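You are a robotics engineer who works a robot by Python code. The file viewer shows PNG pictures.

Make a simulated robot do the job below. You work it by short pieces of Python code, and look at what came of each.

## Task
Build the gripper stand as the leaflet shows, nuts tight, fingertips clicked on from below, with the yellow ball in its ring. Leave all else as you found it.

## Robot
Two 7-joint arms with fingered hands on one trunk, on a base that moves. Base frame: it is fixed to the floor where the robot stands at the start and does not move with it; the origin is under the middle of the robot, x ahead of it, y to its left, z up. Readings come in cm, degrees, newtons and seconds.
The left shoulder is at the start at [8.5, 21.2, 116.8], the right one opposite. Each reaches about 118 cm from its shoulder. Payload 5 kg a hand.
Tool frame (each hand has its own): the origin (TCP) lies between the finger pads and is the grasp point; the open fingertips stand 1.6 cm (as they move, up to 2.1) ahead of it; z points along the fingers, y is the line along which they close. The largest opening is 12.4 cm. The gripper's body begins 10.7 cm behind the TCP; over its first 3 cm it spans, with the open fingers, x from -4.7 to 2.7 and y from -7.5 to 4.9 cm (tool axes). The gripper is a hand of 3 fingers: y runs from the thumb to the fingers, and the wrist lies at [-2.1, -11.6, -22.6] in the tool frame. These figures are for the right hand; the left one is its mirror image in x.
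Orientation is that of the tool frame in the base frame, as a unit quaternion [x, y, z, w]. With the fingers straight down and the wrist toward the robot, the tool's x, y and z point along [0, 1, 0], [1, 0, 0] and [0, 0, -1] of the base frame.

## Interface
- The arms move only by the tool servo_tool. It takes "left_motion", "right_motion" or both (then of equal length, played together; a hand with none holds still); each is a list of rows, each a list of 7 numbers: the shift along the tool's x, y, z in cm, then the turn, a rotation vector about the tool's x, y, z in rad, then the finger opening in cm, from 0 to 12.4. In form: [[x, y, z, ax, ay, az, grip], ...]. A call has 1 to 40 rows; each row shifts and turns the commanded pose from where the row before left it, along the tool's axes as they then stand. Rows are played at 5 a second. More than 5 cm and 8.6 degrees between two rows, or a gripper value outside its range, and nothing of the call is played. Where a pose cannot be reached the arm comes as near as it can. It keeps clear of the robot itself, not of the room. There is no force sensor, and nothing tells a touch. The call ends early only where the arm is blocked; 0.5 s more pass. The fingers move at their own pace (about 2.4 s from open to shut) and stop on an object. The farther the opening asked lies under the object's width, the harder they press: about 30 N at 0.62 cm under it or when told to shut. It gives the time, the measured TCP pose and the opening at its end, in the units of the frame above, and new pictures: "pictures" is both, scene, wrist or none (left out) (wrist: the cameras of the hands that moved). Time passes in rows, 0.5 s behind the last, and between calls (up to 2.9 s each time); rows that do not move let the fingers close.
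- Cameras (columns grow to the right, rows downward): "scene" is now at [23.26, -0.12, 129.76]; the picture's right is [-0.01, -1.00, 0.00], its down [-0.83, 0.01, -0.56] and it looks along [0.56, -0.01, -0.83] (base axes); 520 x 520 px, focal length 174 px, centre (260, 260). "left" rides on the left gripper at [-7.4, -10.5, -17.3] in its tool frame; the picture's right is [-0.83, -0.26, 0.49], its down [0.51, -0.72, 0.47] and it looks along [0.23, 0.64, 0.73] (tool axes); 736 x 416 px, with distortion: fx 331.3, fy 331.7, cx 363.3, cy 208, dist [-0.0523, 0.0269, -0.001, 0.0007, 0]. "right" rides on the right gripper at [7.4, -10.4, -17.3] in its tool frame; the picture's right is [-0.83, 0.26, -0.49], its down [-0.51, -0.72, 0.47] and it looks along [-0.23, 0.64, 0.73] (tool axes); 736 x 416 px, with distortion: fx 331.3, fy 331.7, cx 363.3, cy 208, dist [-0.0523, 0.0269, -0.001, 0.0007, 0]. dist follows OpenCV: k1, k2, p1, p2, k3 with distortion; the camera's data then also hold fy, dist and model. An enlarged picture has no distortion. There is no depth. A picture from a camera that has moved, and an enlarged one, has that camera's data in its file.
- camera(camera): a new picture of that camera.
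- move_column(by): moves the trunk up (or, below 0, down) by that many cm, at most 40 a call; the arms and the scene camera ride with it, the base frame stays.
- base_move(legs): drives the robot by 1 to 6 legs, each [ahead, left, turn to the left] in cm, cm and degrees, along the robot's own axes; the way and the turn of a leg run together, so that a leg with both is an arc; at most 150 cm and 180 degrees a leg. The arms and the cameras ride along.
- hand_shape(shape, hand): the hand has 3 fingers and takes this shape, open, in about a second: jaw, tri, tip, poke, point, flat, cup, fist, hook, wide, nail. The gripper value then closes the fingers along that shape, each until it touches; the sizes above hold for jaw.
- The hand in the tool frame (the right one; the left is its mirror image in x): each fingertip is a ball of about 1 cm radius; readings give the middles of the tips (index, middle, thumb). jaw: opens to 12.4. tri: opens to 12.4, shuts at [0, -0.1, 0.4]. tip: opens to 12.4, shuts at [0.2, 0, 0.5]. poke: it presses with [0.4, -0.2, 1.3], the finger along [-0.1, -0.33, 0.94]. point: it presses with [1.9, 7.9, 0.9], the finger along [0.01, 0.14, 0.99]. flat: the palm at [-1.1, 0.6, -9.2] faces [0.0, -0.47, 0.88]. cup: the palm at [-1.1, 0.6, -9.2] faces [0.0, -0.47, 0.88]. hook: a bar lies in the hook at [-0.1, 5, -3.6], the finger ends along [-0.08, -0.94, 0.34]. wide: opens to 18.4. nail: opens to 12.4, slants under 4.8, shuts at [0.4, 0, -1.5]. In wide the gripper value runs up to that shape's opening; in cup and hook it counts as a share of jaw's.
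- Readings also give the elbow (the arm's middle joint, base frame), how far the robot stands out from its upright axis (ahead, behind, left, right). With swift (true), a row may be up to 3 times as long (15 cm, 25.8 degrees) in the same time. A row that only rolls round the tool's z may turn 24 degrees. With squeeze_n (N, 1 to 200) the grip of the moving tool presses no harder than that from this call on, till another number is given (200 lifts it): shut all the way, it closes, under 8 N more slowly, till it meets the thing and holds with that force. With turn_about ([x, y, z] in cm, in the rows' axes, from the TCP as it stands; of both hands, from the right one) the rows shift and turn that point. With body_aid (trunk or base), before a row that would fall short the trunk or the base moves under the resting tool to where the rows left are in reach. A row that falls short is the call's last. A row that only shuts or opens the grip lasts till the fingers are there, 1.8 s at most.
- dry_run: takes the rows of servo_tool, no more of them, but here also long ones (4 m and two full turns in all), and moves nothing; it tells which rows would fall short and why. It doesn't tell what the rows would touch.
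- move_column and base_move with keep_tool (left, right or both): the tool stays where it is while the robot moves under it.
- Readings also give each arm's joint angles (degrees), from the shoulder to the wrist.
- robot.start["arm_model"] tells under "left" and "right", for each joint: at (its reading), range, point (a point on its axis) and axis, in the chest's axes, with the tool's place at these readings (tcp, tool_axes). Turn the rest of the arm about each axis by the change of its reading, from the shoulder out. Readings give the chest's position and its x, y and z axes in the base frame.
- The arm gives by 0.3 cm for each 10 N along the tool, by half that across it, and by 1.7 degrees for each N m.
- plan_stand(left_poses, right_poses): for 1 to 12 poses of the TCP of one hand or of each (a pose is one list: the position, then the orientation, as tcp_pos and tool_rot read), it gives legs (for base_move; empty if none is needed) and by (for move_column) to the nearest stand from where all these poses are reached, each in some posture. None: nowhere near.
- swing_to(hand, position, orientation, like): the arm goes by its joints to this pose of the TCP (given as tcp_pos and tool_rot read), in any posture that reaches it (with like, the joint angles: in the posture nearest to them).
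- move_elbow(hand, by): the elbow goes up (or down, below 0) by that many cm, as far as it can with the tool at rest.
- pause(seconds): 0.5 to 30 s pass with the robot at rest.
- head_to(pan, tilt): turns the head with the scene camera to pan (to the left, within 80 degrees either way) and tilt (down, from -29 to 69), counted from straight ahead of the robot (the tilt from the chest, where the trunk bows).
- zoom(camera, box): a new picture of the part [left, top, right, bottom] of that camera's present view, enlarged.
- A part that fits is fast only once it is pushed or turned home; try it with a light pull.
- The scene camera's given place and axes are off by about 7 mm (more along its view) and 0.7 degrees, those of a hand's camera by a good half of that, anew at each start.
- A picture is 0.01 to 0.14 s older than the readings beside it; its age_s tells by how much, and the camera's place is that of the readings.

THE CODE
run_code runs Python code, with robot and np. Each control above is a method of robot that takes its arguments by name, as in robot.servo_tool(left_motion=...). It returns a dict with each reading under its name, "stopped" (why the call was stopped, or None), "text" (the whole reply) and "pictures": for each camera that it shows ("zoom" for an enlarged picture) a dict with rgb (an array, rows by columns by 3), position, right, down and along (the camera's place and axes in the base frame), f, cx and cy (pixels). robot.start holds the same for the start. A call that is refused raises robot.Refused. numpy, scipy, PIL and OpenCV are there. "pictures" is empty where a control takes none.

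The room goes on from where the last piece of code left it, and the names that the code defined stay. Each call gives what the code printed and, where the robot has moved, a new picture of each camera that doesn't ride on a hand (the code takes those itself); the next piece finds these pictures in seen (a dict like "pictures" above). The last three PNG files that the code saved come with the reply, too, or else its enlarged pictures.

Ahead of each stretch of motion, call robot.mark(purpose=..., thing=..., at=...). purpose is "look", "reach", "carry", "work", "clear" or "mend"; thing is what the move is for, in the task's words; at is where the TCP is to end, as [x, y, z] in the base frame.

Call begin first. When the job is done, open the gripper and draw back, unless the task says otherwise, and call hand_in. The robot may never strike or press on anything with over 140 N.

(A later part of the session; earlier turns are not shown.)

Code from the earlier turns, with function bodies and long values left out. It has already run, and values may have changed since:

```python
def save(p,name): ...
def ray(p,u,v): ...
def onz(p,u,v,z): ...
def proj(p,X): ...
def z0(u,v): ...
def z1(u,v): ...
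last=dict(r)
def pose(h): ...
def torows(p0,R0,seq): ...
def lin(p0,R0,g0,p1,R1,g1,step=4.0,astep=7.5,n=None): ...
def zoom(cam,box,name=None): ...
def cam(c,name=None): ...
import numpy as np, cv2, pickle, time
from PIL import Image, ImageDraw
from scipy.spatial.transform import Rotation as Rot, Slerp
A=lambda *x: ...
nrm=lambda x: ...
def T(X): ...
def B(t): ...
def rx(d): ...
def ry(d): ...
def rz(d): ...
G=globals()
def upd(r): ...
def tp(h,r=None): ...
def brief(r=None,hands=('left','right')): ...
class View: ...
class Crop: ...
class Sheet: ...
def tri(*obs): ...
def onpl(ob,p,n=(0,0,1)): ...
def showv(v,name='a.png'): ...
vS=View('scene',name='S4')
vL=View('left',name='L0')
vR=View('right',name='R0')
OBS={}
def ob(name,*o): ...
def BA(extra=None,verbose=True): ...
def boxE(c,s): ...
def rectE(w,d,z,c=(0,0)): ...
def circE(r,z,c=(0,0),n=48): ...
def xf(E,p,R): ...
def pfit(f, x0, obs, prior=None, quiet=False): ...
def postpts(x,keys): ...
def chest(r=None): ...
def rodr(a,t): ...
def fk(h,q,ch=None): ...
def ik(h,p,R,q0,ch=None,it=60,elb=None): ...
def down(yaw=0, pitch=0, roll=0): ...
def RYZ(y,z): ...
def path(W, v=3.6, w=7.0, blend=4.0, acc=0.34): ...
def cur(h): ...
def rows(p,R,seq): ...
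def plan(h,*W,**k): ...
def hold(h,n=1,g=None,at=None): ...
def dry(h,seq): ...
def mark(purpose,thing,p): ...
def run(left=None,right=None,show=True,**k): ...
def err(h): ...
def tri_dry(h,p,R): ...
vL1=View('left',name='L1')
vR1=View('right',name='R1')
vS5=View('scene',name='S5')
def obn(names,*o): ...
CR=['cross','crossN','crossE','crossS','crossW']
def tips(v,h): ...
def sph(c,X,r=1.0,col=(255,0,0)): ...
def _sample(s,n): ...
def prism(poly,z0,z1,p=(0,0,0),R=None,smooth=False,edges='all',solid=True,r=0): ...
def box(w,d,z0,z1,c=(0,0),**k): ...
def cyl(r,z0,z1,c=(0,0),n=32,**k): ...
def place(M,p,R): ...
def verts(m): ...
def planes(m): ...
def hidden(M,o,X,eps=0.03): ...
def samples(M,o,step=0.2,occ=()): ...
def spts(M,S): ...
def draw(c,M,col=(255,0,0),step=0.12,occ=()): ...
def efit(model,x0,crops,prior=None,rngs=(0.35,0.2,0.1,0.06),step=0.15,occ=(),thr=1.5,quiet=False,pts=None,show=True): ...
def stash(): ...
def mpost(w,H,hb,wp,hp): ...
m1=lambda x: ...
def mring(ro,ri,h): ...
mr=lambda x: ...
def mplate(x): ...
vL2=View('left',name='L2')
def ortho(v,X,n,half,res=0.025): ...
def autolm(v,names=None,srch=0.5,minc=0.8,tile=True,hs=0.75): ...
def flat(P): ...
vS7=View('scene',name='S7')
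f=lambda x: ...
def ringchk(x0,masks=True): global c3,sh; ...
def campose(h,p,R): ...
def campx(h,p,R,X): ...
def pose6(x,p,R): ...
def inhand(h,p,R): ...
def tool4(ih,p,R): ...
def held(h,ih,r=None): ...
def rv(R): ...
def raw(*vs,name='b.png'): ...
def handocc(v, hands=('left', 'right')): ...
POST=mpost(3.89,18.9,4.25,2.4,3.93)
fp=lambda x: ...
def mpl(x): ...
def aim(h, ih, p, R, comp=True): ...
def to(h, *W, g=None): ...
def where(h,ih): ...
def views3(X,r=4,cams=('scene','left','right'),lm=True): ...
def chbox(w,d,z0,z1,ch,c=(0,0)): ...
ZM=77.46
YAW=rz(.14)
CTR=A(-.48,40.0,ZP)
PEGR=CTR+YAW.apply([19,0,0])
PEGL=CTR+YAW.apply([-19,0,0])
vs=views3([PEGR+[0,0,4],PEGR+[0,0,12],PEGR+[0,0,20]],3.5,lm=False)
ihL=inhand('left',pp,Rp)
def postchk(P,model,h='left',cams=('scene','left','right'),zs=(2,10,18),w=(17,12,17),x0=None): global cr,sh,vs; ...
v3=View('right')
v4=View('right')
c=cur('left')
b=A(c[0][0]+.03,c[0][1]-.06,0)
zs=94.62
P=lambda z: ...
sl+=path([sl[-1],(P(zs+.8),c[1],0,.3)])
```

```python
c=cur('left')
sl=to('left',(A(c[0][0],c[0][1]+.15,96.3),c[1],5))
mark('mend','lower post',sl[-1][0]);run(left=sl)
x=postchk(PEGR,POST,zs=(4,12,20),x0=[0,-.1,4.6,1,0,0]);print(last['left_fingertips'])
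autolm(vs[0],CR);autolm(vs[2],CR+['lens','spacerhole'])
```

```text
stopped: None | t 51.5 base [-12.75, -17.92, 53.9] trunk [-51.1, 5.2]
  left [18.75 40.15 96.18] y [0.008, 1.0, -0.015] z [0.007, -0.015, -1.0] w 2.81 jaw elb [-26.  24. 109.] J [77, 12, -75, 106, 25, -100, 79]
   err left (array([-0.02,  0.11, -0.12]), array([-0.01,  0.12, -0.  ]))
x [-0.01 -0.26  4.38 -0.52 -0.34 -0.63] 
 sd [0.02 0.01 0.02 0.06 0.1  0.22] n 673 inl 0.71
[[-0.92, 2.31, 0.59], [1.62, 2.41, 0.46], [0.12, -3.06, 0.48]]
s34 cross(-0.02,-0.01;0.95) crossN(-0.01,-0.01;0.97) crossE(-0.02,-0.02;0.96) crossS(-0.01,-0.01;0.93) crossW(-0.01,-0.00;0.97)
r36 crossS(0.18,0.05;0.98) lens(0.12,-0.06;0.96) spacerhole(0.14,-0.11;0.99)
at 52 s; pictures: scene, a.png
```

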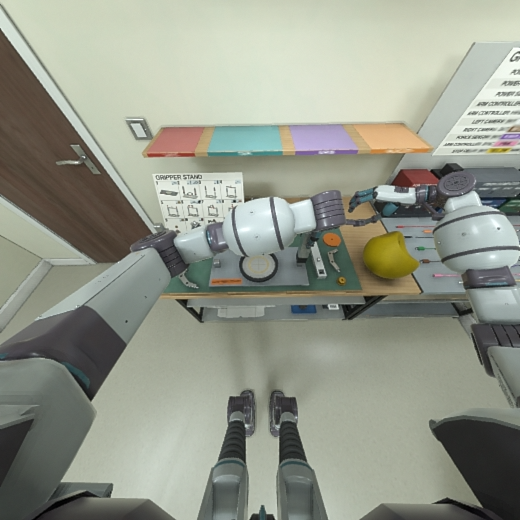

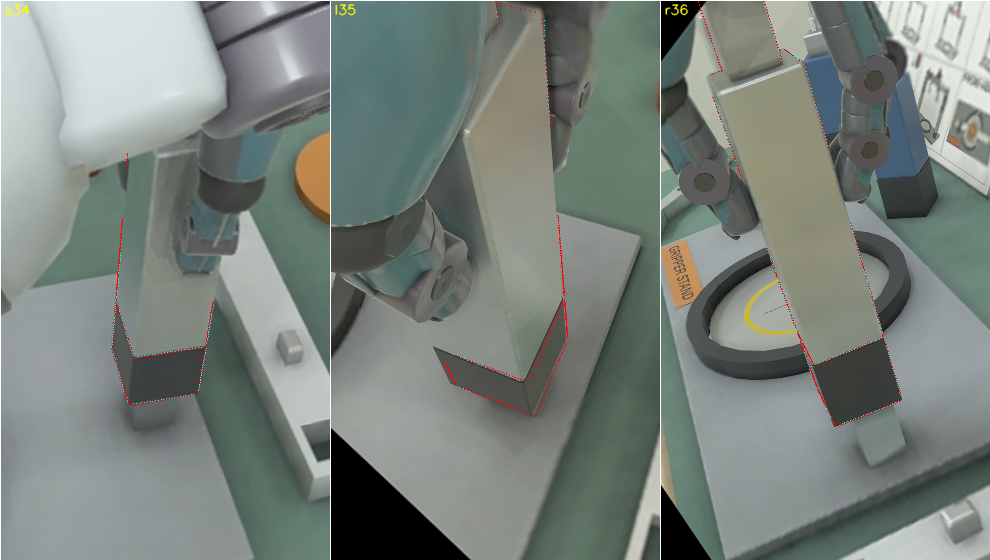

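```python
ihL=inhand('left',*pose6(x-[.03,-.04,.1,0,0,0],PEGR,YAW))
a,Ra=aim('left',ihL,PEGR+[0,0,4.2],YAW)
sl=to('left',(a,Ra,2),(a-[0,0,.8],Ra,3))
run(left=sl);where('left',ihL)
```

```text
stopped: None | t 53.0 base [-12.75, -17.92, 53.9] trunk [-51.1, 5.2]
  left [19.07 40.19 95.28] y [-0.003, 1.0, -0.003] z [-0.001, -0.003, -1.0] w 2.72 jaw elb [-26.  24. 109.] J [76, 11, -75, 106, 24, -100, 80]
   err left (array([ 0.18,  0.04, -0.14]), array([ 0.17,  0.25, -0.02]))
   part [18.69 40.02 82.04] [0.18 0.13 0.12]
at 53 s; pictures: scene
```

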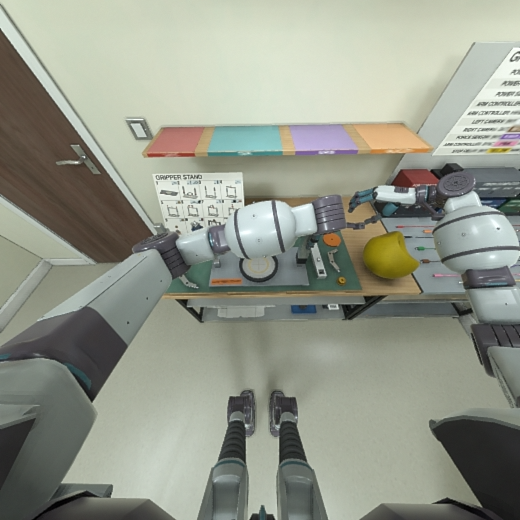

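```python
c=cur('left');b=A(c[0][0]-.08,c[0][1],0);zs=91.9
mark('work','lower post',b+[0,0,zs])
for dz,n in((.5,4),(.15,1),(-.8,2)):
    run(left=to('left',(b+[0,0,zs+dz],c[1],n)),show=False);print(dz,round(tp('left')[0][2]-zs,2),err('left'))
    if dz>0 and err('left')[0][2]>.5: break
v5=View('right');v5.look(PEGR+[0,0,2],6,5)
sh=Sheet([Crop(w,PEGR+[1,0,1],12,(490,400),gamma=.7) for w in(v3,v5)],2)
```

```text
0.5 0.38 (array([ 0.16, -0.06, -0.12]), array([ 0.2 ,  0.14, -0.02]))
0.15 0.04 (array([ 0.04, -0.09, -0.11]), array([ 0.2 ,  0.14, -0.02]))
-0.8 -0.1 (array([0.13, 0.07, 0.7 ]), array([ 0.24,  0.03, -0.05]))
at 55 s; pictures: scene, a.png
```

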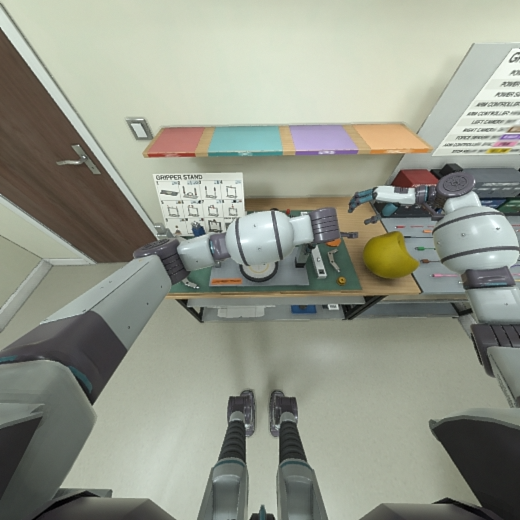

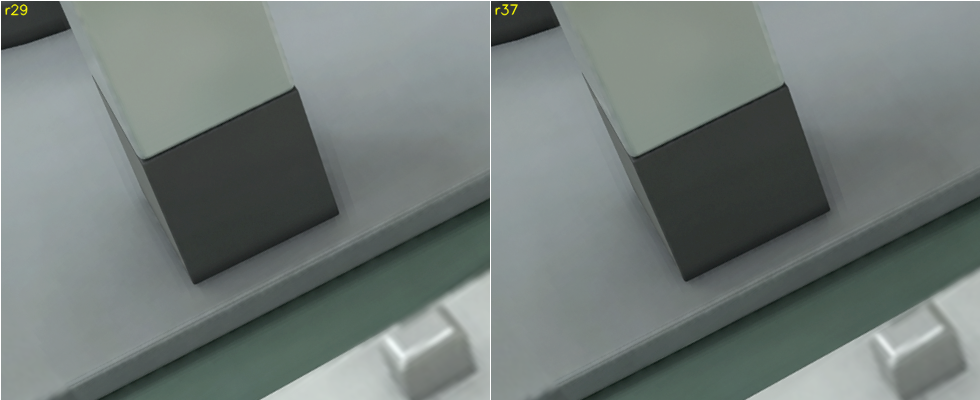

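```python
run(left=to('left',(b+[0,0,92.25],c[1],3)),show=False);print(round(tp('left')[0][2]-zs,2),err('left'))
v6=View('right');v6.look(PEGR+[0,0,2],6,5)
sh=Sheet([Crop(w,PEGR+[1,0,1],12,(490,400),gamma=.7) for w in(v5,v6)],2)
```

```text
-0.07 (array([ 0.04,  0.07, -0.42]), array([ 0.06,  0.22, -0.02]))
at 56 s; pictures: scene, a.png
```

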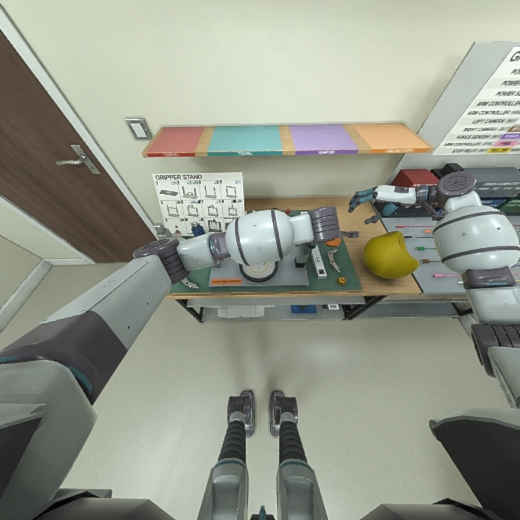

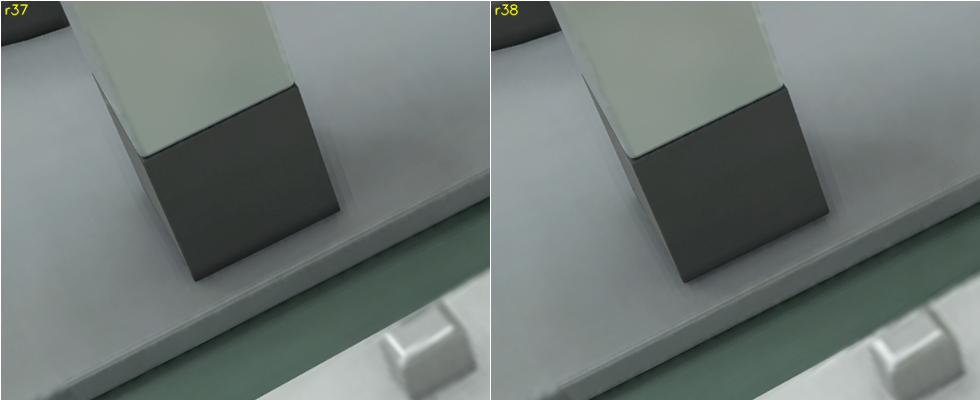

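```python
lib9=r'''
def refcam(crops,M,occ=(),rngs=(.3,.15,.08),sig=.15):
    # small turn of each camera so that the fixed model M fits
    for c in crops:
        v=c.v;d0=v.d.copy()
        def mod(x):
            v.d=d0+np.r_[0,0,0,x];return M
        try:
            x=efit(mod,np.zeros(3),[c],prior=lambda x:x/A(sig,sig,.08),rngs=rngs,occ=occ,quiet=True);mod(x);print('  cam',v.name,x)
        except Exception as e:
            v.d=d0;print('  cam',v.name,'no fit',repr(e)[:50])
def same_d(v):
    for w in list(VIEWS.values())[::-1]:
        if w is not v and w.cam==v.cam and np.allclose(w.p0,v.p0) and (w.R0.inv()*v.R0).magnitude()<1e-4 and w.d.any(): v.d=w.d.copy();return
def views3(X,r=4,cams=('scene','left','right'),lm=False,k=None):
    out=[]
    for c in cams:
        v=View(c);same_d(v);v.look(X,r,k if c!='scene' else None);out.append(v)
        if lm: autolm(v)
    return out
def seatz(h,ih,P): return CMD[h][0][2]-(held(h,ih)[0][2]-P[2])
def lag(h): return err(h)[0][2]
def vmove(h,dz,n,dxy=(0,0),**k):
    c=cur(h);run(**{h:to(h,(c[0]+[dxy[0],dxy[1],dz],c[1],n))},show=False,**k);print('  ',h,'tcp',tp(h)[0],'err',*err(h),'w',last[h+'_width'])
def drop_views(keep=()):
    used={v.name for o in OBS.values() for v,_ in o}
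    for n,v in VIEWS.items():
        if n not in keep and n not in used and n not in list(VIEWS)[-12:]: v.tiles=[]
'''
open('lib9.py','w').write(lib9);exec(lib9)
cr2=[Crop(v,(-39.2,45.2,89),15,(330,520)) for v in(vS,vL1,vL2)]
x2=efit(lambda x:place(POST,A(x[0],x[1],x[3]),rz(x[2])),[-39.05,45.15,1.5,ZM],cr2,rngs=(.3,.2,.1,.06));sh=Sheet(cr2,3)
c=cur('left')
g2=A(x2[0],x2[1],93.2)-down(x2[2]).apply([.3,0,0]);R2=down(x2[2])
sl=to('left',(c[0]-[0,0,.3],c[1],1))
sl+=hold('left',1,6.5,at=sl[-1])
sl+=path([sl[-1],(A(c[0][0],c[0][1],107),c[1],7.5),(g2+[0,0,14],R2,8),(g2+[0,0,10],R2,8,.6)],blend=3)
dry('left',sl)
```

```text
x [-39.16  45.3    0.86  77.5 ] 
 sd [0.01 0.02 0.21 0.03] n 1214 inl 0.82
left 26 rows: every row is in reach
left fingertips at the last pose, as now bent (base frame): [[-3.7, 60.5, 102.8], [-5.6, 62.0, 102.9], [-7.3, 57.0, 102.9]]
at 56 s; pictures: scene, a.png
```

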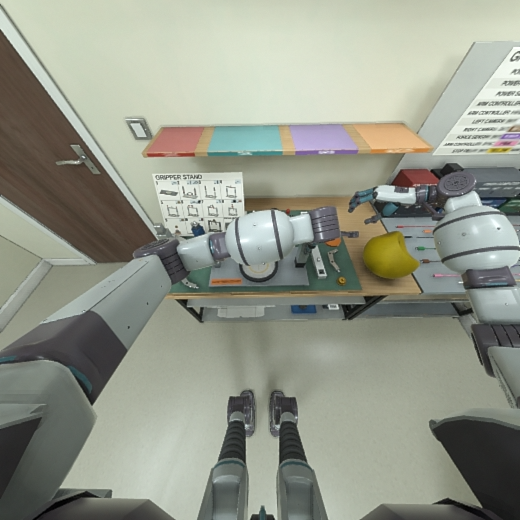

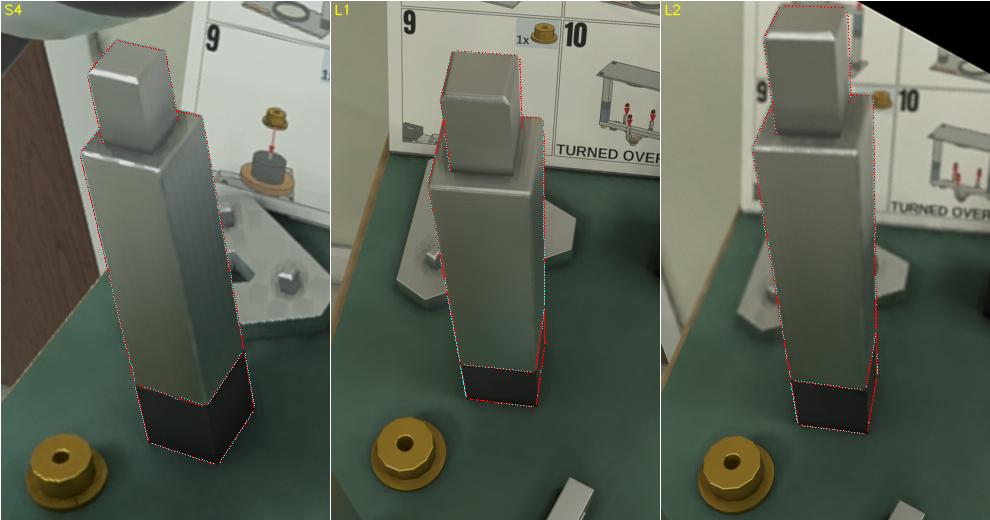

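```python
sl=to('left',(c[0]-[0,0,.3],c[1],1))
sl+=hold('left',1,6.5,at=sl[-1])
mark('clear','lower post',A(c[0][0],c[0][1],107));run(left=sl,show=False)
sl=plan('left',(A(c[0][0],c[0][1],107.5),c[1],7.5),(g2+[0,0,14.3],R2,8),(g2+[0,0,5],R2,7,.8),(g2,R2,5.8,.5),blend=3.5)
sl+=hold('left',1,0,at=sl[-1])
mark('reach','lower post',g2);r=run(left=sl,squeeze_n=40)
if not r['stopped'] and 2.4<last['left_width']<4:
    ihL=inhand('left',(x2[0],x2[1],ZM),rz(x2[2]));print(ihL[0])
    p,R=tool4(ihL,PEGL+[0,0,4.8],YAW);c=cur('left')
    sl=plan('left',(c[0]+[0,0,8.5],c[1],0,.6),(p+[0,0,2.5],R,0),(p,R,0,.4),blend=3.5)
    mark('carry','lower post',p);run(left=sl);where('left',ihL)
    vs=views3([PEGL+[0,0,1],PEGL+[0,0,12],PEGL+[0,0,20]],4)
    raw(*vs[1:])
```

```text
stopped: None | t 66.6 base [-12.75, -17.92, 53.9] trunk [-51.1, 5.2]
  left [-38.72  45.12  93.31] y [-0.018, 1.0, 0.002] z [0.001, 0.003, -1.0] w 3.25 jaw elb [-66.  -2. 124.] J [71, 74, -68, 113, 47, -55, 52]
   err left (array([ 0.14, -0.18,  0.11]), array([ 0.14, -0.07,  0.15]))
[ 0.45  0.15 15.85]
stopped: None | t 69.5 base [-12.75, -17.92, 53.9] trunk [-51.1, 5.2]
  left [-19.05  39.84  99.27] y [-0.011, 1.0, 0.005] z [-0.006, 0.004, -1.0] w 3.23 jaw elb [-60.   7. 120.] J [76, 59, -69, 128, 39, -80, 69]
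   err left (array([ 0.  ,  0.07, -0.04]), array([0.11, 0.4 , 0.36]))
   part [-19.59  40.05  83.42] [0.11 0.4  0.5 ]
at 69 s; pictures: scene, b.png
```

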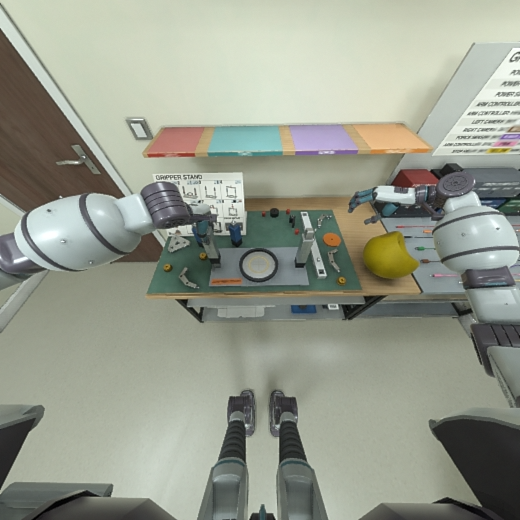

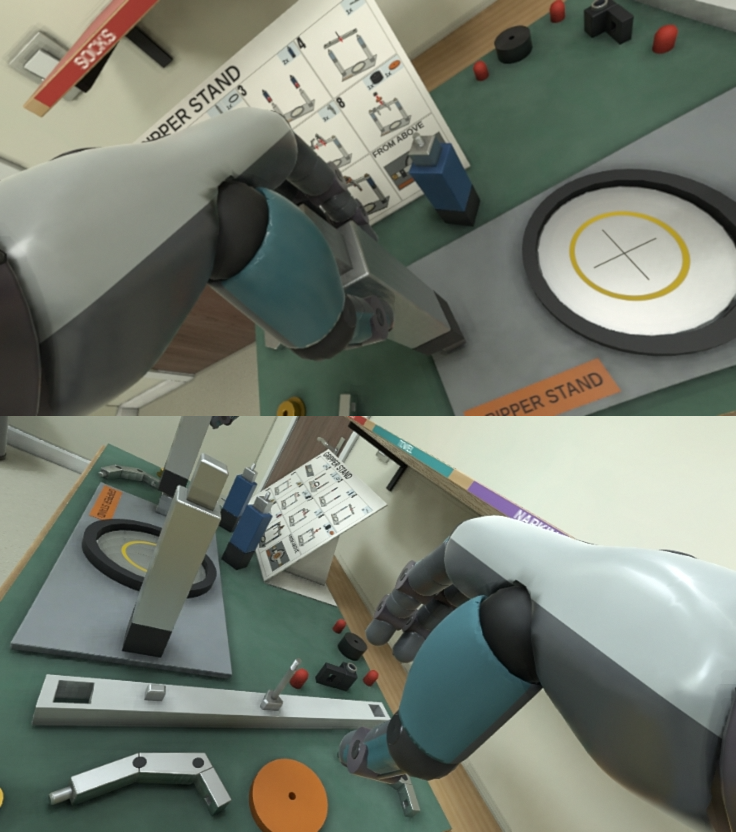

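```python
autolm(vs[0],CR);autolm(vs[1],CR+['leafnutR','lens','spacerhole'])
PLATE=place([box(44,21,-1.2,0,edges='T')]+chbox(2.4,2.4,0,4,.15,(19,0))+chbox(2.4,2.4,0,4,.15,(-19,0)),CTR,YAW)
p0,R0=held('left',ihL);fp=lambda x:place(POST,*pose6(x,p0,R0));oc=handocc(vs[0],['left'])
c2=[Crop(v,PEGL+[1,0,1],w,(330,400),gamma=.7) for v,w in zip(vs,(14,12,16))]
refcam(c2,PLATE,occ=fp(np.zeros(6))+oc+place(POST,PEGR,YAW));sh2=Sheet(c2,3,'b.png')
cr=[Crop(v,PEGL+[0,0,12],w,(330,560),gamma=.7) for v,w in zip(vs,(15,12,15))]
x=efit(fp,np.zeros(6),cr,occ=oc+place(POST,PEGR,YAW));pp,Rp=pose6(x,p0,R0);print('post-peg',pp-PEGL,rv(Rp));sh=Sheet(cr,3)
```

```text
s39 cross(-0.01,-0.02;0.95) crossN(-0.01,-0.04;0.96) crossE(-0.02,-0.03;0.97) crossS(-0.01,-0.02;0.95) crossW(0.01,-0.01;0.96)
l40 cross(-0.02,0.14;0.98) crossN(-0.01,0.15;0.98) crossE(-0.01,0.14;0.95) crossS(-0.02,0.14;0.98) crossW(-0.01,0.15;0.97) spacerhole(0.08,0.24;1.00)
  cam s39 [-0.01  0.04  0.  ]
  cam l40 [-0.19  0.15 -0.  ]
  cam r41 [ 0.01 -0.11 -0.  ]
x [ 0.13 -0.15  0.09  0.38  0.35 -0.13] 
 sd [0.01 0.02 0.02 0.14 0.1  0.38] n 692 inl 0.75
post-peg [ 0.02 -0.05  4.85] [0.5  0.75 0.37]
at 69 s; pictures: b.png, a.png
```

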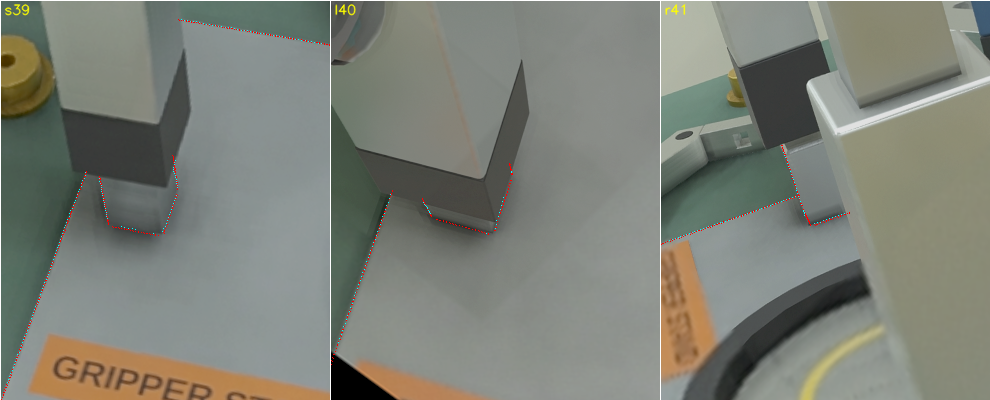

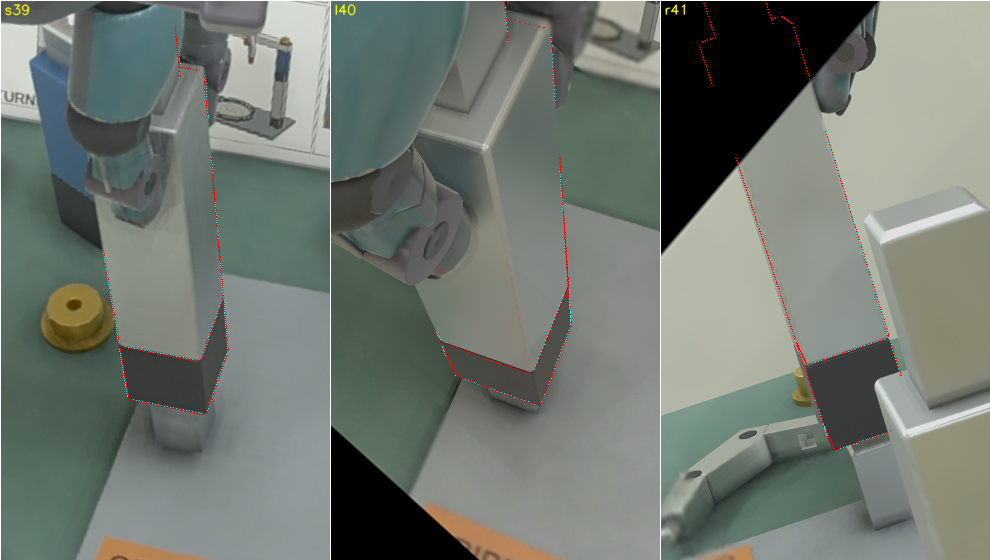

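```python
lib10=r'''
def enter(h,ih,P,R,mouth,depth=.7,thing='part',**k):
    a,Ra=aim(h,ih,A(P)+[0,0,mouth+.25],R);l0=lag(h)
    s=to(h,(a,Ra,2),(a-[0,0,.25+depth],Ra,3))
    mark('carry',thing,s[-1][0]);run(**{h:s},show=False,**k)
    p,Rp=held(h,ih);print('entered: part-seat',p-P,rv(Rp*R.inv()),'err',*err(h),'lag change',round(lag(h)-l0,2),'w',last[h+'_width'])
    return lag(h)-l0<.3
def press(h,ih,P,over=.8,thing='part',n=None,**k):
    c=cur(h);d=held(h,ih)[0][2]-P[2];n=n or max(1,int(np.ceil(d/.8)))
    s=to(h,(c[0]-[0,0,max(0,d-.2)],c[1],n),(c[0]-[0,0,d+over],c[1],3))
    mark('work',thing,s[-1][0]);run(**{h:s},show=False,**k)
    print('pressed: part-seat',held(h,ih)[0]-P,'err',*err(h),'w',last[h+'_width'])
def pull(h,up=.3,thing='part'):
    c=cur(h);z0=tp(h)[0][2];s=to(h,(A(c[0][0],c[0][1],z0+up),c[1],3))
    mark('work',thing,s[-1][0]);run(**{h:s},show=False)
    print('pulled: rose',round(tp(h)[0][2]-z0,2),'err',*err(h))
'''
open('lib10.py','w').write(lib10);exec(lib10)
ihL=inhand('left',pp-[0,0,.08],Rp)
if enter('left',ihL,PEGL,YAW,4,thing='lower post'):
    press('left',ihL,PEGL,thing='lower post')
    va=View('left');vb=View('scene');vb.look(PEGL+[0,0,4],5)
    pull('left',.4,'lower post')
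    vc=View('scene');vc.look(PEGL+[0,0,4],5)
    sh=Sheet([draw(Crop(w,PEGL+[0,0,3],12,(490,400),gamma=.7),place(POST,PEGL,YAW)) for w in(vb,vc)],2)
```

```text
entered: part-seat [-0.04 -0.14  3.17] [-0.13  0.07 -0.39] err [-0.02 -0.04 -0.17] [-0.01  0.47 -0.03] lag change -0.13 w 2.99
pressed: part-seat [ 0.18  0.01 -0.02] err [0.19 0.04 0.6 ] [ 0.24  0.43 -0.03] w 2.91
pulled: rose 0.21 err [-0.03 -0.14 -0.19] [0.13 0.39 0.08]
at 73 s; pictures: scene, a.png
```

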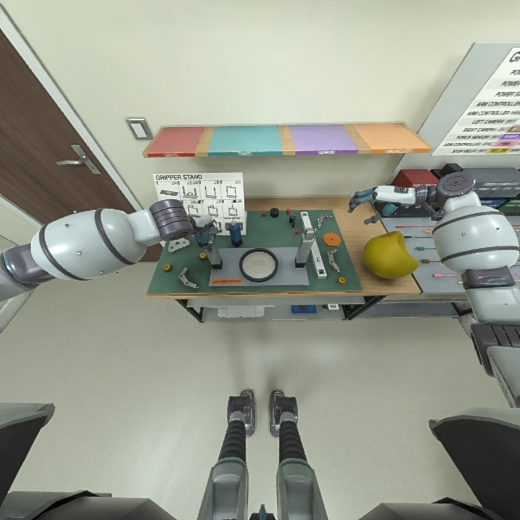

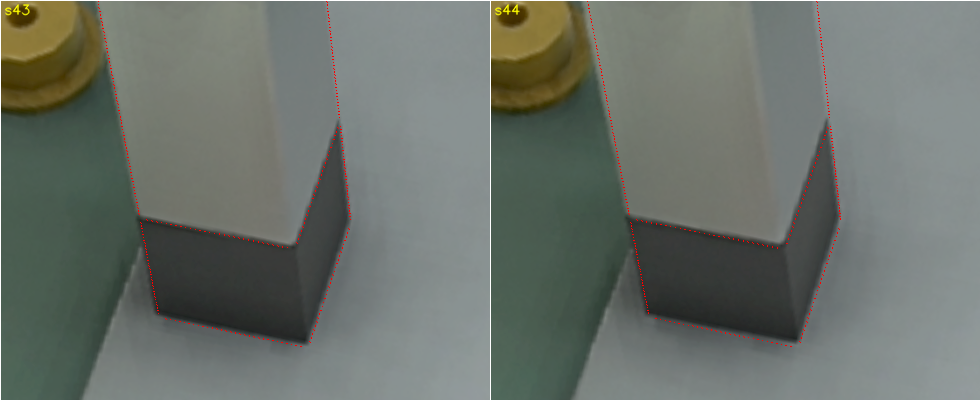

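```python
vmove('left',.22,2)
vd=View('scene');vd.look(PEGL+[0,0,4],5)
def shift(v1,v2,X,w=5,size=(200,200)):
    a=Crop(v1,X,w,size).img;b=Crop(v2,X,w,size).img
    g=lambda a:cv2.GaussianBlur(cv2.cvtColor(a,cv2.COLOR_RGB2GRAY).astype(np.float32),(0,0),1.5)
    M=np.eye(2,3,dtype=np.float32);cc,M=cv2.findTransformECC(g(a),g(b),M,cv2.MOTION_TRANSLATION,(3,100,1e-6))
    return (M[:,2]*[1,-1]*w/size[0]).round(3)
for w in(vc,vd): print(shift(vb,w,PEGL+[1.9,-1.9,4.2],2.6),shift(vb,w,CTR+[0,0,.6],4))
sh=Sheet([draw(Crop(w,PEGL+[0,0,3],12,(490,400),gamma=.7),place(POST,PEGL,YAW)) for w in(vb,vd)],2)
```

```text
left tcp [-19.35  40.    95.05] err [-0.07  0.04 -0.05] [0.13 0.39 0.08] w 2.87
[-0.02  0.04] [ 0.   -0.02]
[-0.04  0.26] [ 0.01 -0.02]
at 74 s; pictures: scene, a.png
```

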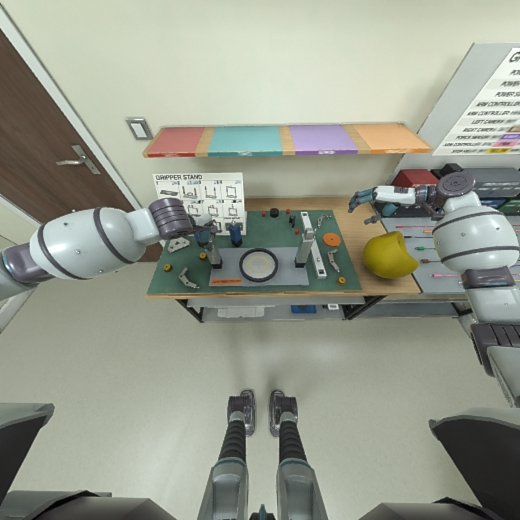

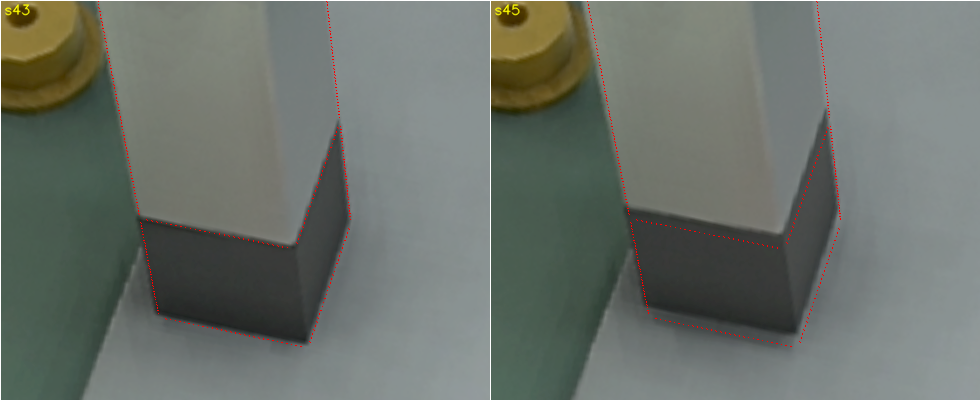

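```python
ihL=inhand('left',PEGL+[0,0,.47],held('left',ihL)[1])
c=cur('left');sl=plan('left',(c[0]+[0,0,4.2],c[1],0,.5))
mark('work','lower post',sl[-1][0]);run(left=sl,squeeze_n=80);where('left',ihL)
vs=views3([PEGL+[0,0,1],PEGL+[0,0,12],PEGL+[0,0,20]],4)
p0,R0=held('left',ihL);fp=lambda x:place(POST,*pose6(x,p0,R0));oc=handocc(vs[0],['left'])
c2=[Crop(v,PEGL+[1,0,1],w,(330,400),gamma=.7) for v,w in zip(vs,(14,12,16))]
refcam(c2,PLATE,occ=fp(np.zeros(6))+oc+place(POST,PEGR,YAW))
cr=[Crop(v,PEGL+[0,0,12],w,(330,560),gamma=.7) for v,w in zip(vs,(15,12,15))]
x=efit(fp,np.zeros(6),cr,occ=oc+place(POST,PEGR,YAW));pp,Rp=pose6(x,p0,R0);print('post-peg',pp-PEGL,rv(Rp));sh=Sheet(cr,3)
```

```text
stopped: None | t 75.3 base [-12.75, -17.92, 53.9] trunk [-51.1, 5.2]
  left [-19.3   39.96  99.26] y [-0.001, 1.0, -0.006] z [0.008, -0.006, -1.0] w 2.84 jaw elb [-60.   7. 120.] J [76, 60, -69, 128, 40, -79, 68]
   err left (array([-0.03,  0.  , -0.04]), array([ 0.02,  0.36, -0.03]))
   part [-19.43  39.88  83.34] [-0.09 -0.04 -0.25]
  cam s46 [0.   0.04 0.01]
  cam l47 [-0.13 -0.01  0.02]
  cam r48 [ 0.   -0.1  -0.01]
x [ 0.12  0.04  0.04  0.14 -0.43  1.7 ] 
 sd [0.02 0.01 0.02 0.1  0.11 0.25] n 662 inl 0.72
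post-peg [ 0.17 -0.04  4.72] [ 0.05 -0.47  1.44]
at 75 s; pictures: scene, a.png
```

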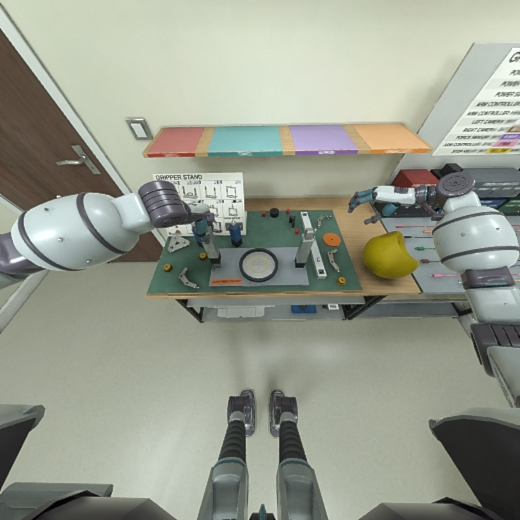

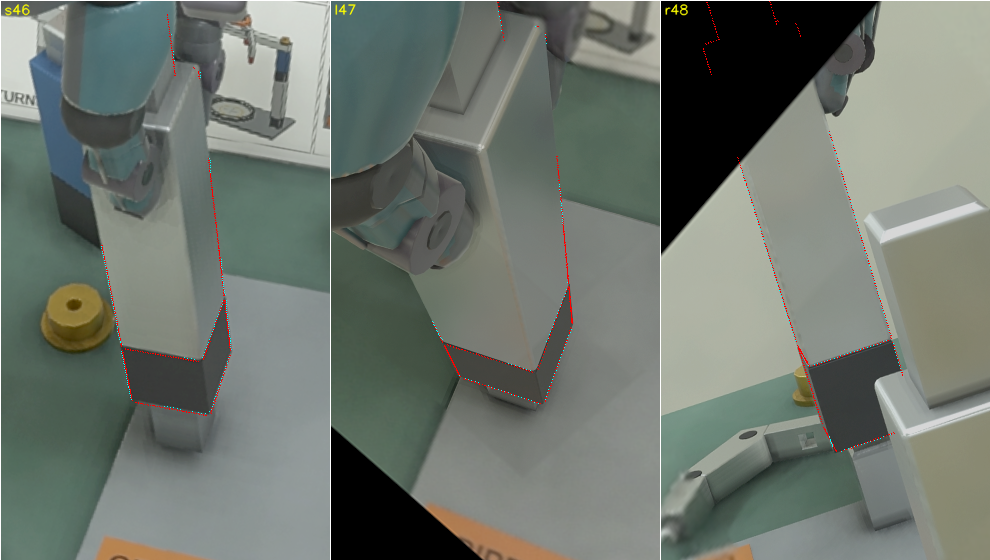

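```python
ihL=inhand('left',pp-[0,0,.05],Rp)
if enter('left',ihL,PEGL,YAW,4,thing='lower post'):
    press('left',ihL,PEGL,over=1.5,thing='lower post')
    vb=View('scene');vb.look(PEGL+[0,0,4],5)
    pull('left',.6,'lower post')
    vc=View('scene');vc.look(PEGL+[0,0,4],5)
    print(shift(vb,vc,PEGL+[1.9,-1.9,4.2],2.6),shift(vb,vc,CTR+[0,0,.6],4))
    sh=Sheet([draw(Crop(w,PEGL+[0,0,3],12,(490,400),gamma=.7),place(POST,PEGL,YAW)) for w in(vb,vc)],2)
```

```text
entered: part-seat [ 0.08 -0.13  3.33] [ 0.06 -0.11  0.11] err [ 0.02 -0.14 -0.01] [0.08 0.24 0.07] lag change 0.03 w 2.73
pressed: part-seat [ 0.15  0.16 -0.13] err [ 0.09 -0.06  1.36] [ 0.81  0.23 -0.14] w 2.81
pulled: rose 0.39 err [-0.03 -0.21 -0.21] [0.45 0.24 0.07]
[-0.03  0.17] [-0. -0.]
at 79 s; pictures: scene, a.png
```

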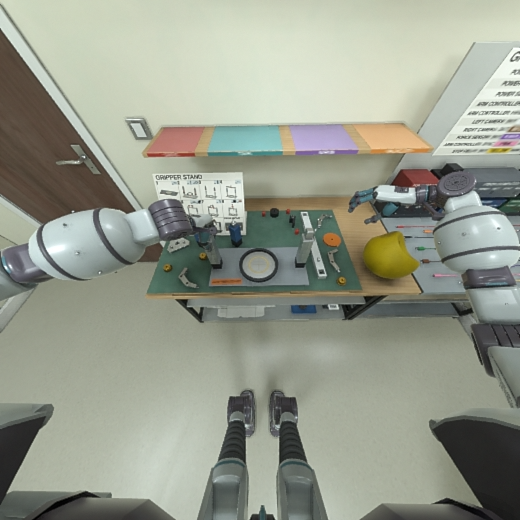

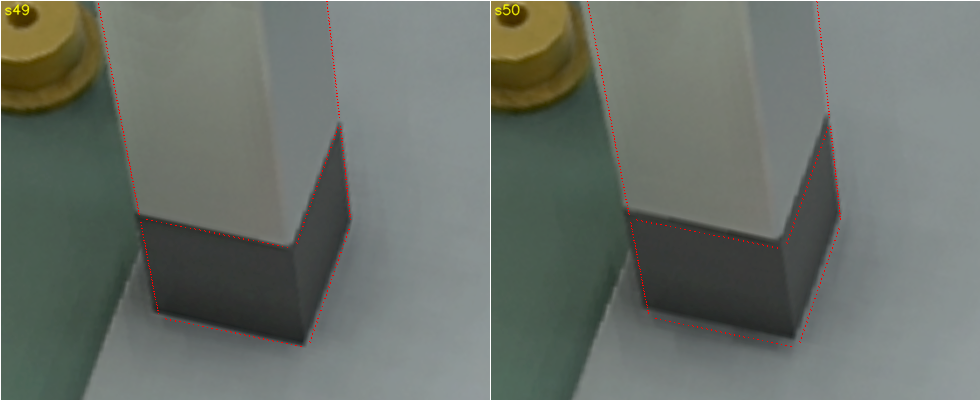

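```python
press('left',ihL,PEGL,over=.4,thing='lower post',squeeze_n=40)
lib11=r'''
def armsph(h,q=None,ch=None,g=6.5,p=None,R=None):
    # spheres (centre, radius, name) along the arm and hand
    x,M,P,Ax=fk(h,last[h+'_joint angles'] if q is None else q,ch);S=[]
    if p is not None: x,M=p,R.as_matrix()
    e,w=P[3],P[5];d=nrm(e-w);s=1 if h=='right' else -1
    for t in np.linspace(0,1,7)[2:]: S.append((P[1]+(e-P[1])*t,6.0,'upper'))
    S.append((e,5.8,'elbow'))
    for t,r in((9,6.0),(13,7.0),(17,7.0),(21,5.5),(26,4.5),(31,4.5),(36,4.5)): S.append((w+d*t,r,'fore'))
    for k in(-2,2): S.append((w+Ax[5]*k,4.6,'wrist'))
    S+=handsph(h,x,Rot.from_matrix(M),g);return S
def handsph(h,p,R,g):
    s=1 if h=='right' else -1;a=g/2+1;L=[]
    for x in(.9,-1.6): L+=[((x*s,a,.45),1.05,'tip'),((x*s,a+.7,-1.7),1.25,'finger'),((x*s,a*.75+1.9,-4.8),1.35,'finger'),((x*s,a*.4+2.6,-7.7),1.4,'finger')]
    L+=[((0,-a,.35),1.05,'tip'),((0,-a-1.1,-1.7),1.35,'thumb'),((0,-a*.7-2.3,-4.3),1.5,'thumb'),((0,-a*.4-3,-7),2.0,'thumb'),((0,-4.3,-10),2.4,'thumb')]
    for x in(0,-2): L+=[((x*s,2.2,-11),2.6,'palm'),((x*s,-1.3,-13),2.8,'palm'),((x*s,-4.8,-15),2.9,'palm')]
    L+=[((-2*s,-8,-18),3.6,'palm'),((7.9*s,-11.3,-18.4),2.9,'camera'),((3.5*s,-10,-19.5),2.2,'camera')]
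    return [(p+R.apply(c),r,n) for c,r,n in L]
def sdist(m,X):
    N,c=planes(m);Y=m['R'].inv().apply(X-m['p']);D=Y@N.T-c;n=len(m['poly'])
    dxy=np.sqrt((np.maximum(D[:,:n],0)**2).sum(1)) if n==4 else np.maximum(D[:,:n].max(1),0)
    dz=np.maximum(D[:,n:].max(1),0);return np.where(D.max(1)<0,D.max(1),np.hypot(dxy,dz))
G.setdefault('OBST',{})
def gaps(S,skip=(),tips=True):
    X=np.array([s[0] for s in S]);r=np.array([s[1] for s in S]);out={}
    for k,M in OBST.items():
        if k in skip: continue
        d=np.min([sdist(m,X) for m in M],0)-r
        if not tips and k in('table','plate'): d=np.where([s[2]=='tip' for s in S],9,d)
        i=d.argmin();out[k]=(d[i],S[i][2])
    return out
def check(h,seq,skip=(),lim=3.0,q0=None,ch=None,part=None,elb=None,pskip=()):
    q=np.array(last[h+'_joint angles'] if q0 is None else q0,float);best={};worst=0
    for i,(p,R,g) in enumerate(seq):
        q,e,P=ik(h,p,R,q,ch,it=12,elb=elb);worst=max(worst,e);S=armsph(h,q,ch,max(g,2),p,R)
        gp=gaps(S,skip,False)
        if part is not None:
            Vv=np.concatenate([verts(m) for m in place(part[0],p+R.apply(part[1][0]),R*part[1][1])])
            for k,d in gaps([(v,0,'PART') for v in Vv],tuple(skip)+tuple(pskip)).items(): gp[k+'*']=d
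        for k,(d,n) in gp.items():
            if k not in best or d<best[k][0]: best[k]=(d,n,i)
    print(h,len(seq),'rows ikerr %.1f'%worst,'end J',q.round(0),'elb',P[3].round(0),'| gaps:',', '.join('%s %.1f(%s@%d)'%(k,*b) for k,b in sorted(best.items(),key=lambda t:t[1][0]) if b[0]<lim))
    return q
'''
open('lib11.py','w').write(lib11);exec(lib11)
v=View('scene');im=cv2.resize(v.p['rgb'],None,fx=2,fy=2,interpolation=cv2.INTER_CUBIC)
for h in('left','right'):
    for c_,r_,n_ in armsph(h,g=last[h+'_width']):
        o,Rc=v.pose();a=nrm(c_-o);e1=nrm(np.cross(a,[.3,.2,1]));e2=np.cross(a,e1);t=np.linspace(0,2*np.pi,40)[:,None]
        if Rc.inv().apply(c_-o)[2]>r_*1.5: cv2.polylines(im,[np.round(v.px(c_+r_*(np.cos(t)*e1+np.sin(t)*e2))*2).astype(np.int32)],False,(255,0,0),1)
Image.fromarray(im[280:800]).save('b.png')
def mblue(w,H,hb,hp): return mpost(w,H,hb,2.4,hp)+[cyl(.4,H+hp,H+hp+1.7,edges='',n=12)]
fb=lambda x:place(mblue(3.89,*x[3:6]),A(x[0],x[1],ZM),rz(x[2]))
cb=[Crop(w,(-28.7,53.8,85),12,(245,400),gamma=.7) for w in(vS,vL1,vL2)]
xbl=efit(fb,[-28.7,53.7,-26,12.7,4.2,2.1],cb,rngs=(.4,.2,.1,.06))
cb2=[Crop(w,(-11.5,54.4,85),12,(245,400),gamma=.7) for w in(vS,vL,vR1,vS7)]
xbr=efit(fb,[-11.55,54.35,-40.2,12.7,4.2,2.1],cb2,rngs=(.4,.2,.1,.06))
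sh=Sheet(cb2+cb,4)
```

```text
pressed: part-seat [0.17 0.05 0.01] err [ 0.09 -0.11  0.2 ] [ 0.59  0.16 -0.03] w 2.71
x [-28.7   53.78 -26.4   12.63   4.28   2.29] 
 sd [0.01 0.01 0.26 0.04 0.02 0.05] n 917 inl 0.77
x [-11.59  54.34 -40.84  12.63   4.25   2.3 ] 
 sd [0.01 0.01 0.31 0.03 0.02 0.05] n 1209 inl 0.87
at 81 s; pictures: scene, b.png, a.png
```

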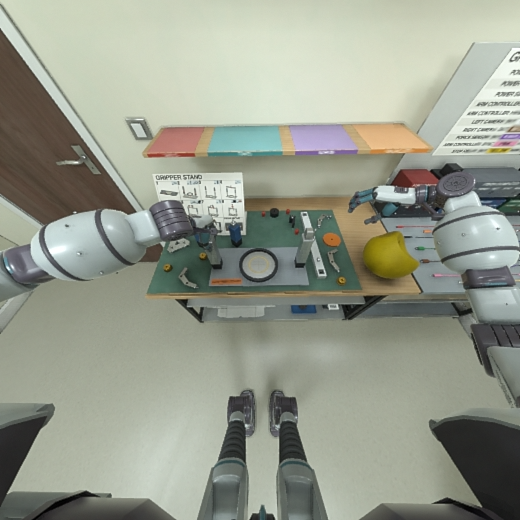

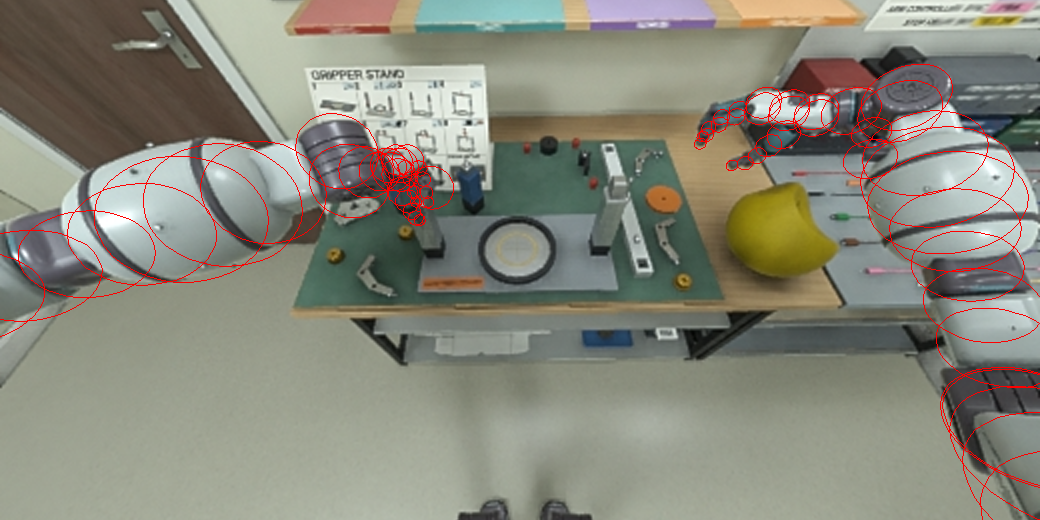

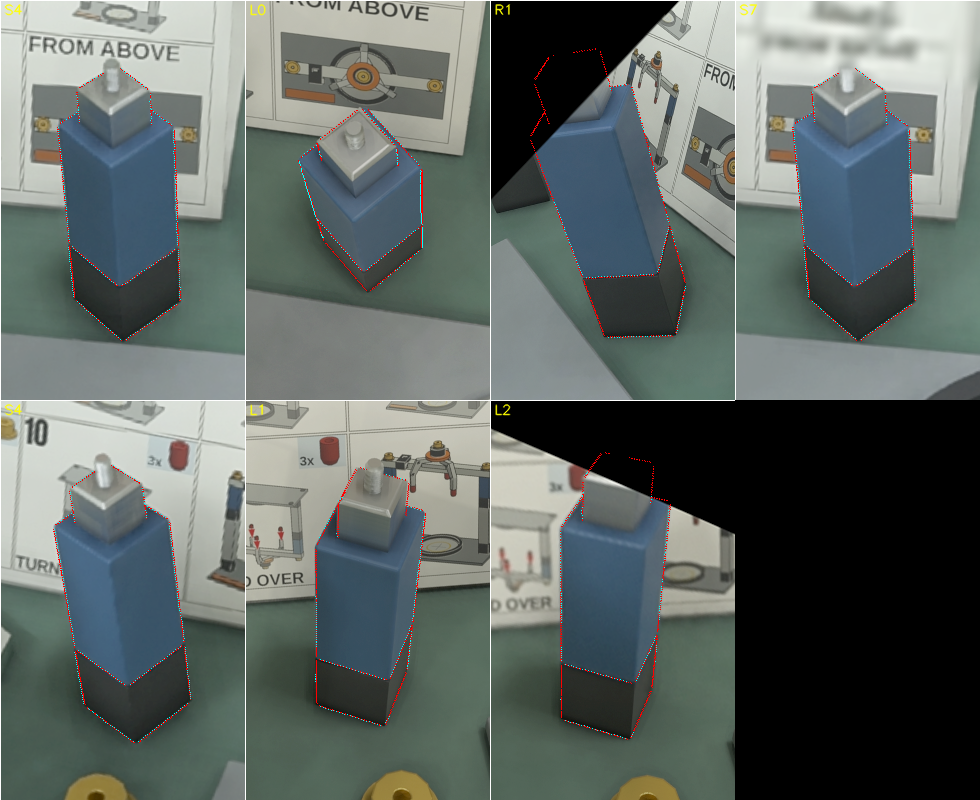

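```python
sh=Sheet([Crop(w,(-10,68,95),30,(330,400)) for w in(vS5,vL,VIEWS['l40'])]+[Crop(w,(55,42,85),34,(330,400)) for w in(vS,vR,VIEWS['l19'])],3)
print(onpl((S:=None) or (vS,vS.p2n(388,255)),86))
```

```text
[55.9  39.47 86.  ]
at 81 s; pictures: a.png
```

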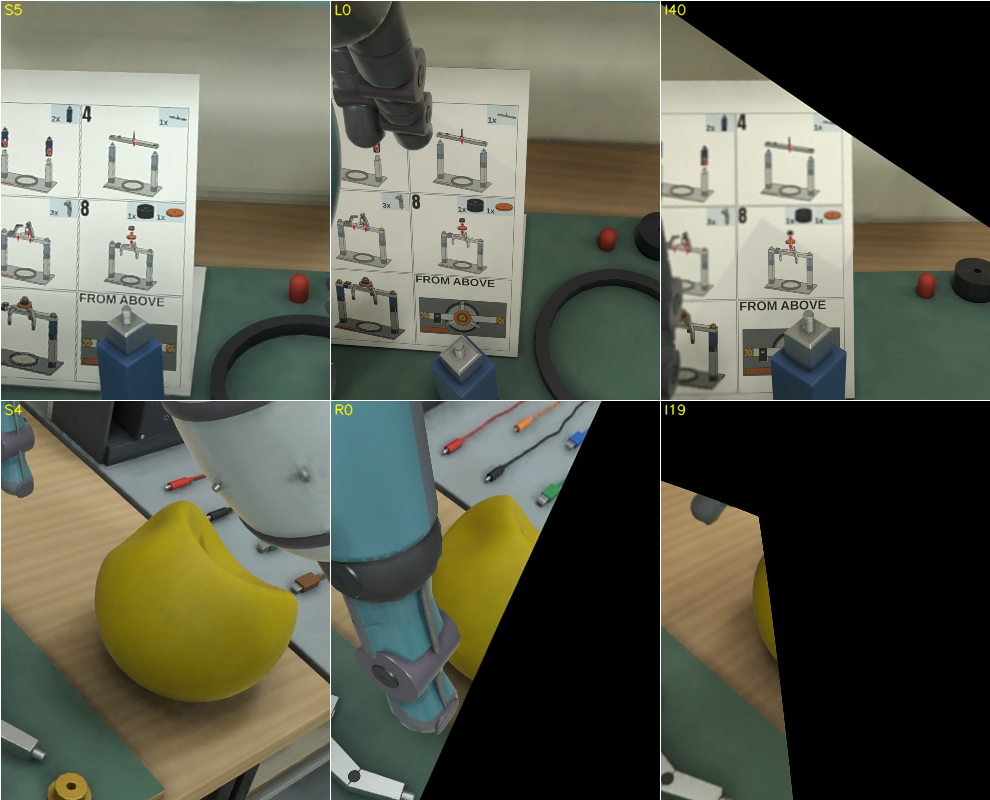

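```python
lt,_=tri(sh(200,75),sh(530,70));lb=onpl(sh(517,357),ZM);print(lt,lb)
BLUE=mpost(3.89,12.63,4.25,2.55,2.2)+[cyl(.4,14.8,16.5,edges='',n=12)]
ang=np.degrees(np.arctan2(lt[1]-lb[1],lt[2]-lb[2]));print(ang)
at=lambda M,u,v,z=None,a=0:place(M,A(u,v,ZM if z is None else z),rz(a))
OBST.clear()
OBST.update(table=[box(200,66,ZM-4,ZM,c=(49,58.7))],plate=at([box(44,21,0,1.2),cyl(9.15,1.2,2.8)],-.48,40),
 shelf=[box(125,25,112.7,114.8,c=(12,83.3))],leaflet=[box(41,1,0,np.linalg.norm(lt-lb),c=(-20.5,.5),p=lb,R=rx(-ang)),box(41,19,ZM,ZM+.4,c=(lb[0]-20.5,69.5))],
 ball=at([cyl(10.5,0,20.5)],57,40),postL=place(POST,PEGL,YAW),postR=place(POST,PEGR,YAW),
 BL=at(BLUE,*xbl[:2],a=xbl[2]),BR=at(BLUE,*xbr[:2],a=xbr[2]),wall=[box(300,5,0,250,c=(0,95))],rig=[box(60,22,ZM,100,c=(98,80))])
c=cur('left');Rg=down(xbr[2]);g3=A(xbr[0],xbr[1],87.3)-Rg.apply([.3,0,0])
s0=hold('left',1,6.5)
sl=path([s0[-1],(A(c[0][0],c[0][1],106),c[1],7),(g3+[0,0,17],Rg,7.5),(g3+[0,0,5],Rg,7,.8),(g3,Rg,5.8,.5)],blend=3.5)
q=check('left',sl,lim=5)
ih=(A(.3,0,9.84),Rg.inv()*rz(xbr[2]));SEATR=PEGR+[0,0,18.9];SEATL=PEGL+[0,0,18.9]
p,R=tool4(ih,SEATR+[0,0,4.8],rz(-90+.14))
sl2=path([(g3,Rg,0),(g3+[3,-1,16],Rg,0,.7),(p+[-7,2,3.5],R,0),(p+[0,0,2.5],R,0),(p,R,0,.4)],blend=4)
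q=check('left',sl2,lim=5,q0=q,skip=('BR',),part=(BLUE,ih))
pw,Rw=A(44,50,113),down(62,33)
print(campx('right',pw,Rw,[SEATR,SEATR+[0,0,5],SEATR+[0,0,14],SEATL+[0,0,5],PEGR]),campose('right',pw,Rw)[0])
print(campx('right',*tp('right'),[SEATR,SEATR+[0,0,5],SEATR+[0,0,10],SEATL+[0,0,5]]))
sr=plan('right',(pw,Rw,6.5));check('right',sr,lim=6)
```

```text
[ -7.38  75.58 103.77] [-7.41 60.39 77.46]
29.99970852126376
left 17 rows ikerr 0.0 end J [ 77.  44. -74.  94.  62. -49.  10.] elb [-51.  15. 115.] | gaps: BR 0.9(tip@16), postL 1.2(tip@0)
left 19 rows ikerr 0.0 end J [ 96.  21. -73.  99.  90. -68. -14.] elb [-34.  28. 124.] | gaps: table* 0.9(PART@0), plate* 1.0(PART@0), postR* 1.4(PART@18), leaflet* 3.0(PART@0), postL 4.7(camera@0)
[[128. 206.  45.]
 [145. 170.  43.]
 [179.  97.  40.]
 [153.  77.  79.]
 [ 73. 324.  58.]] [ 56.58  34.93 121.82]
[[189.  85.  36.]
 [210.  34.  35.]
 [233. -24.  34.]
 [198. -32.  72.]]
right 7 rows ikerr 0.0 end J [ 51.  50.  -3.  82. 110. -80. -57.] elb [ 58.   1. 109.] | gaps: ball 1.5(thumb@0)
at 81 s; pictures: none, as the robot has not moved
```

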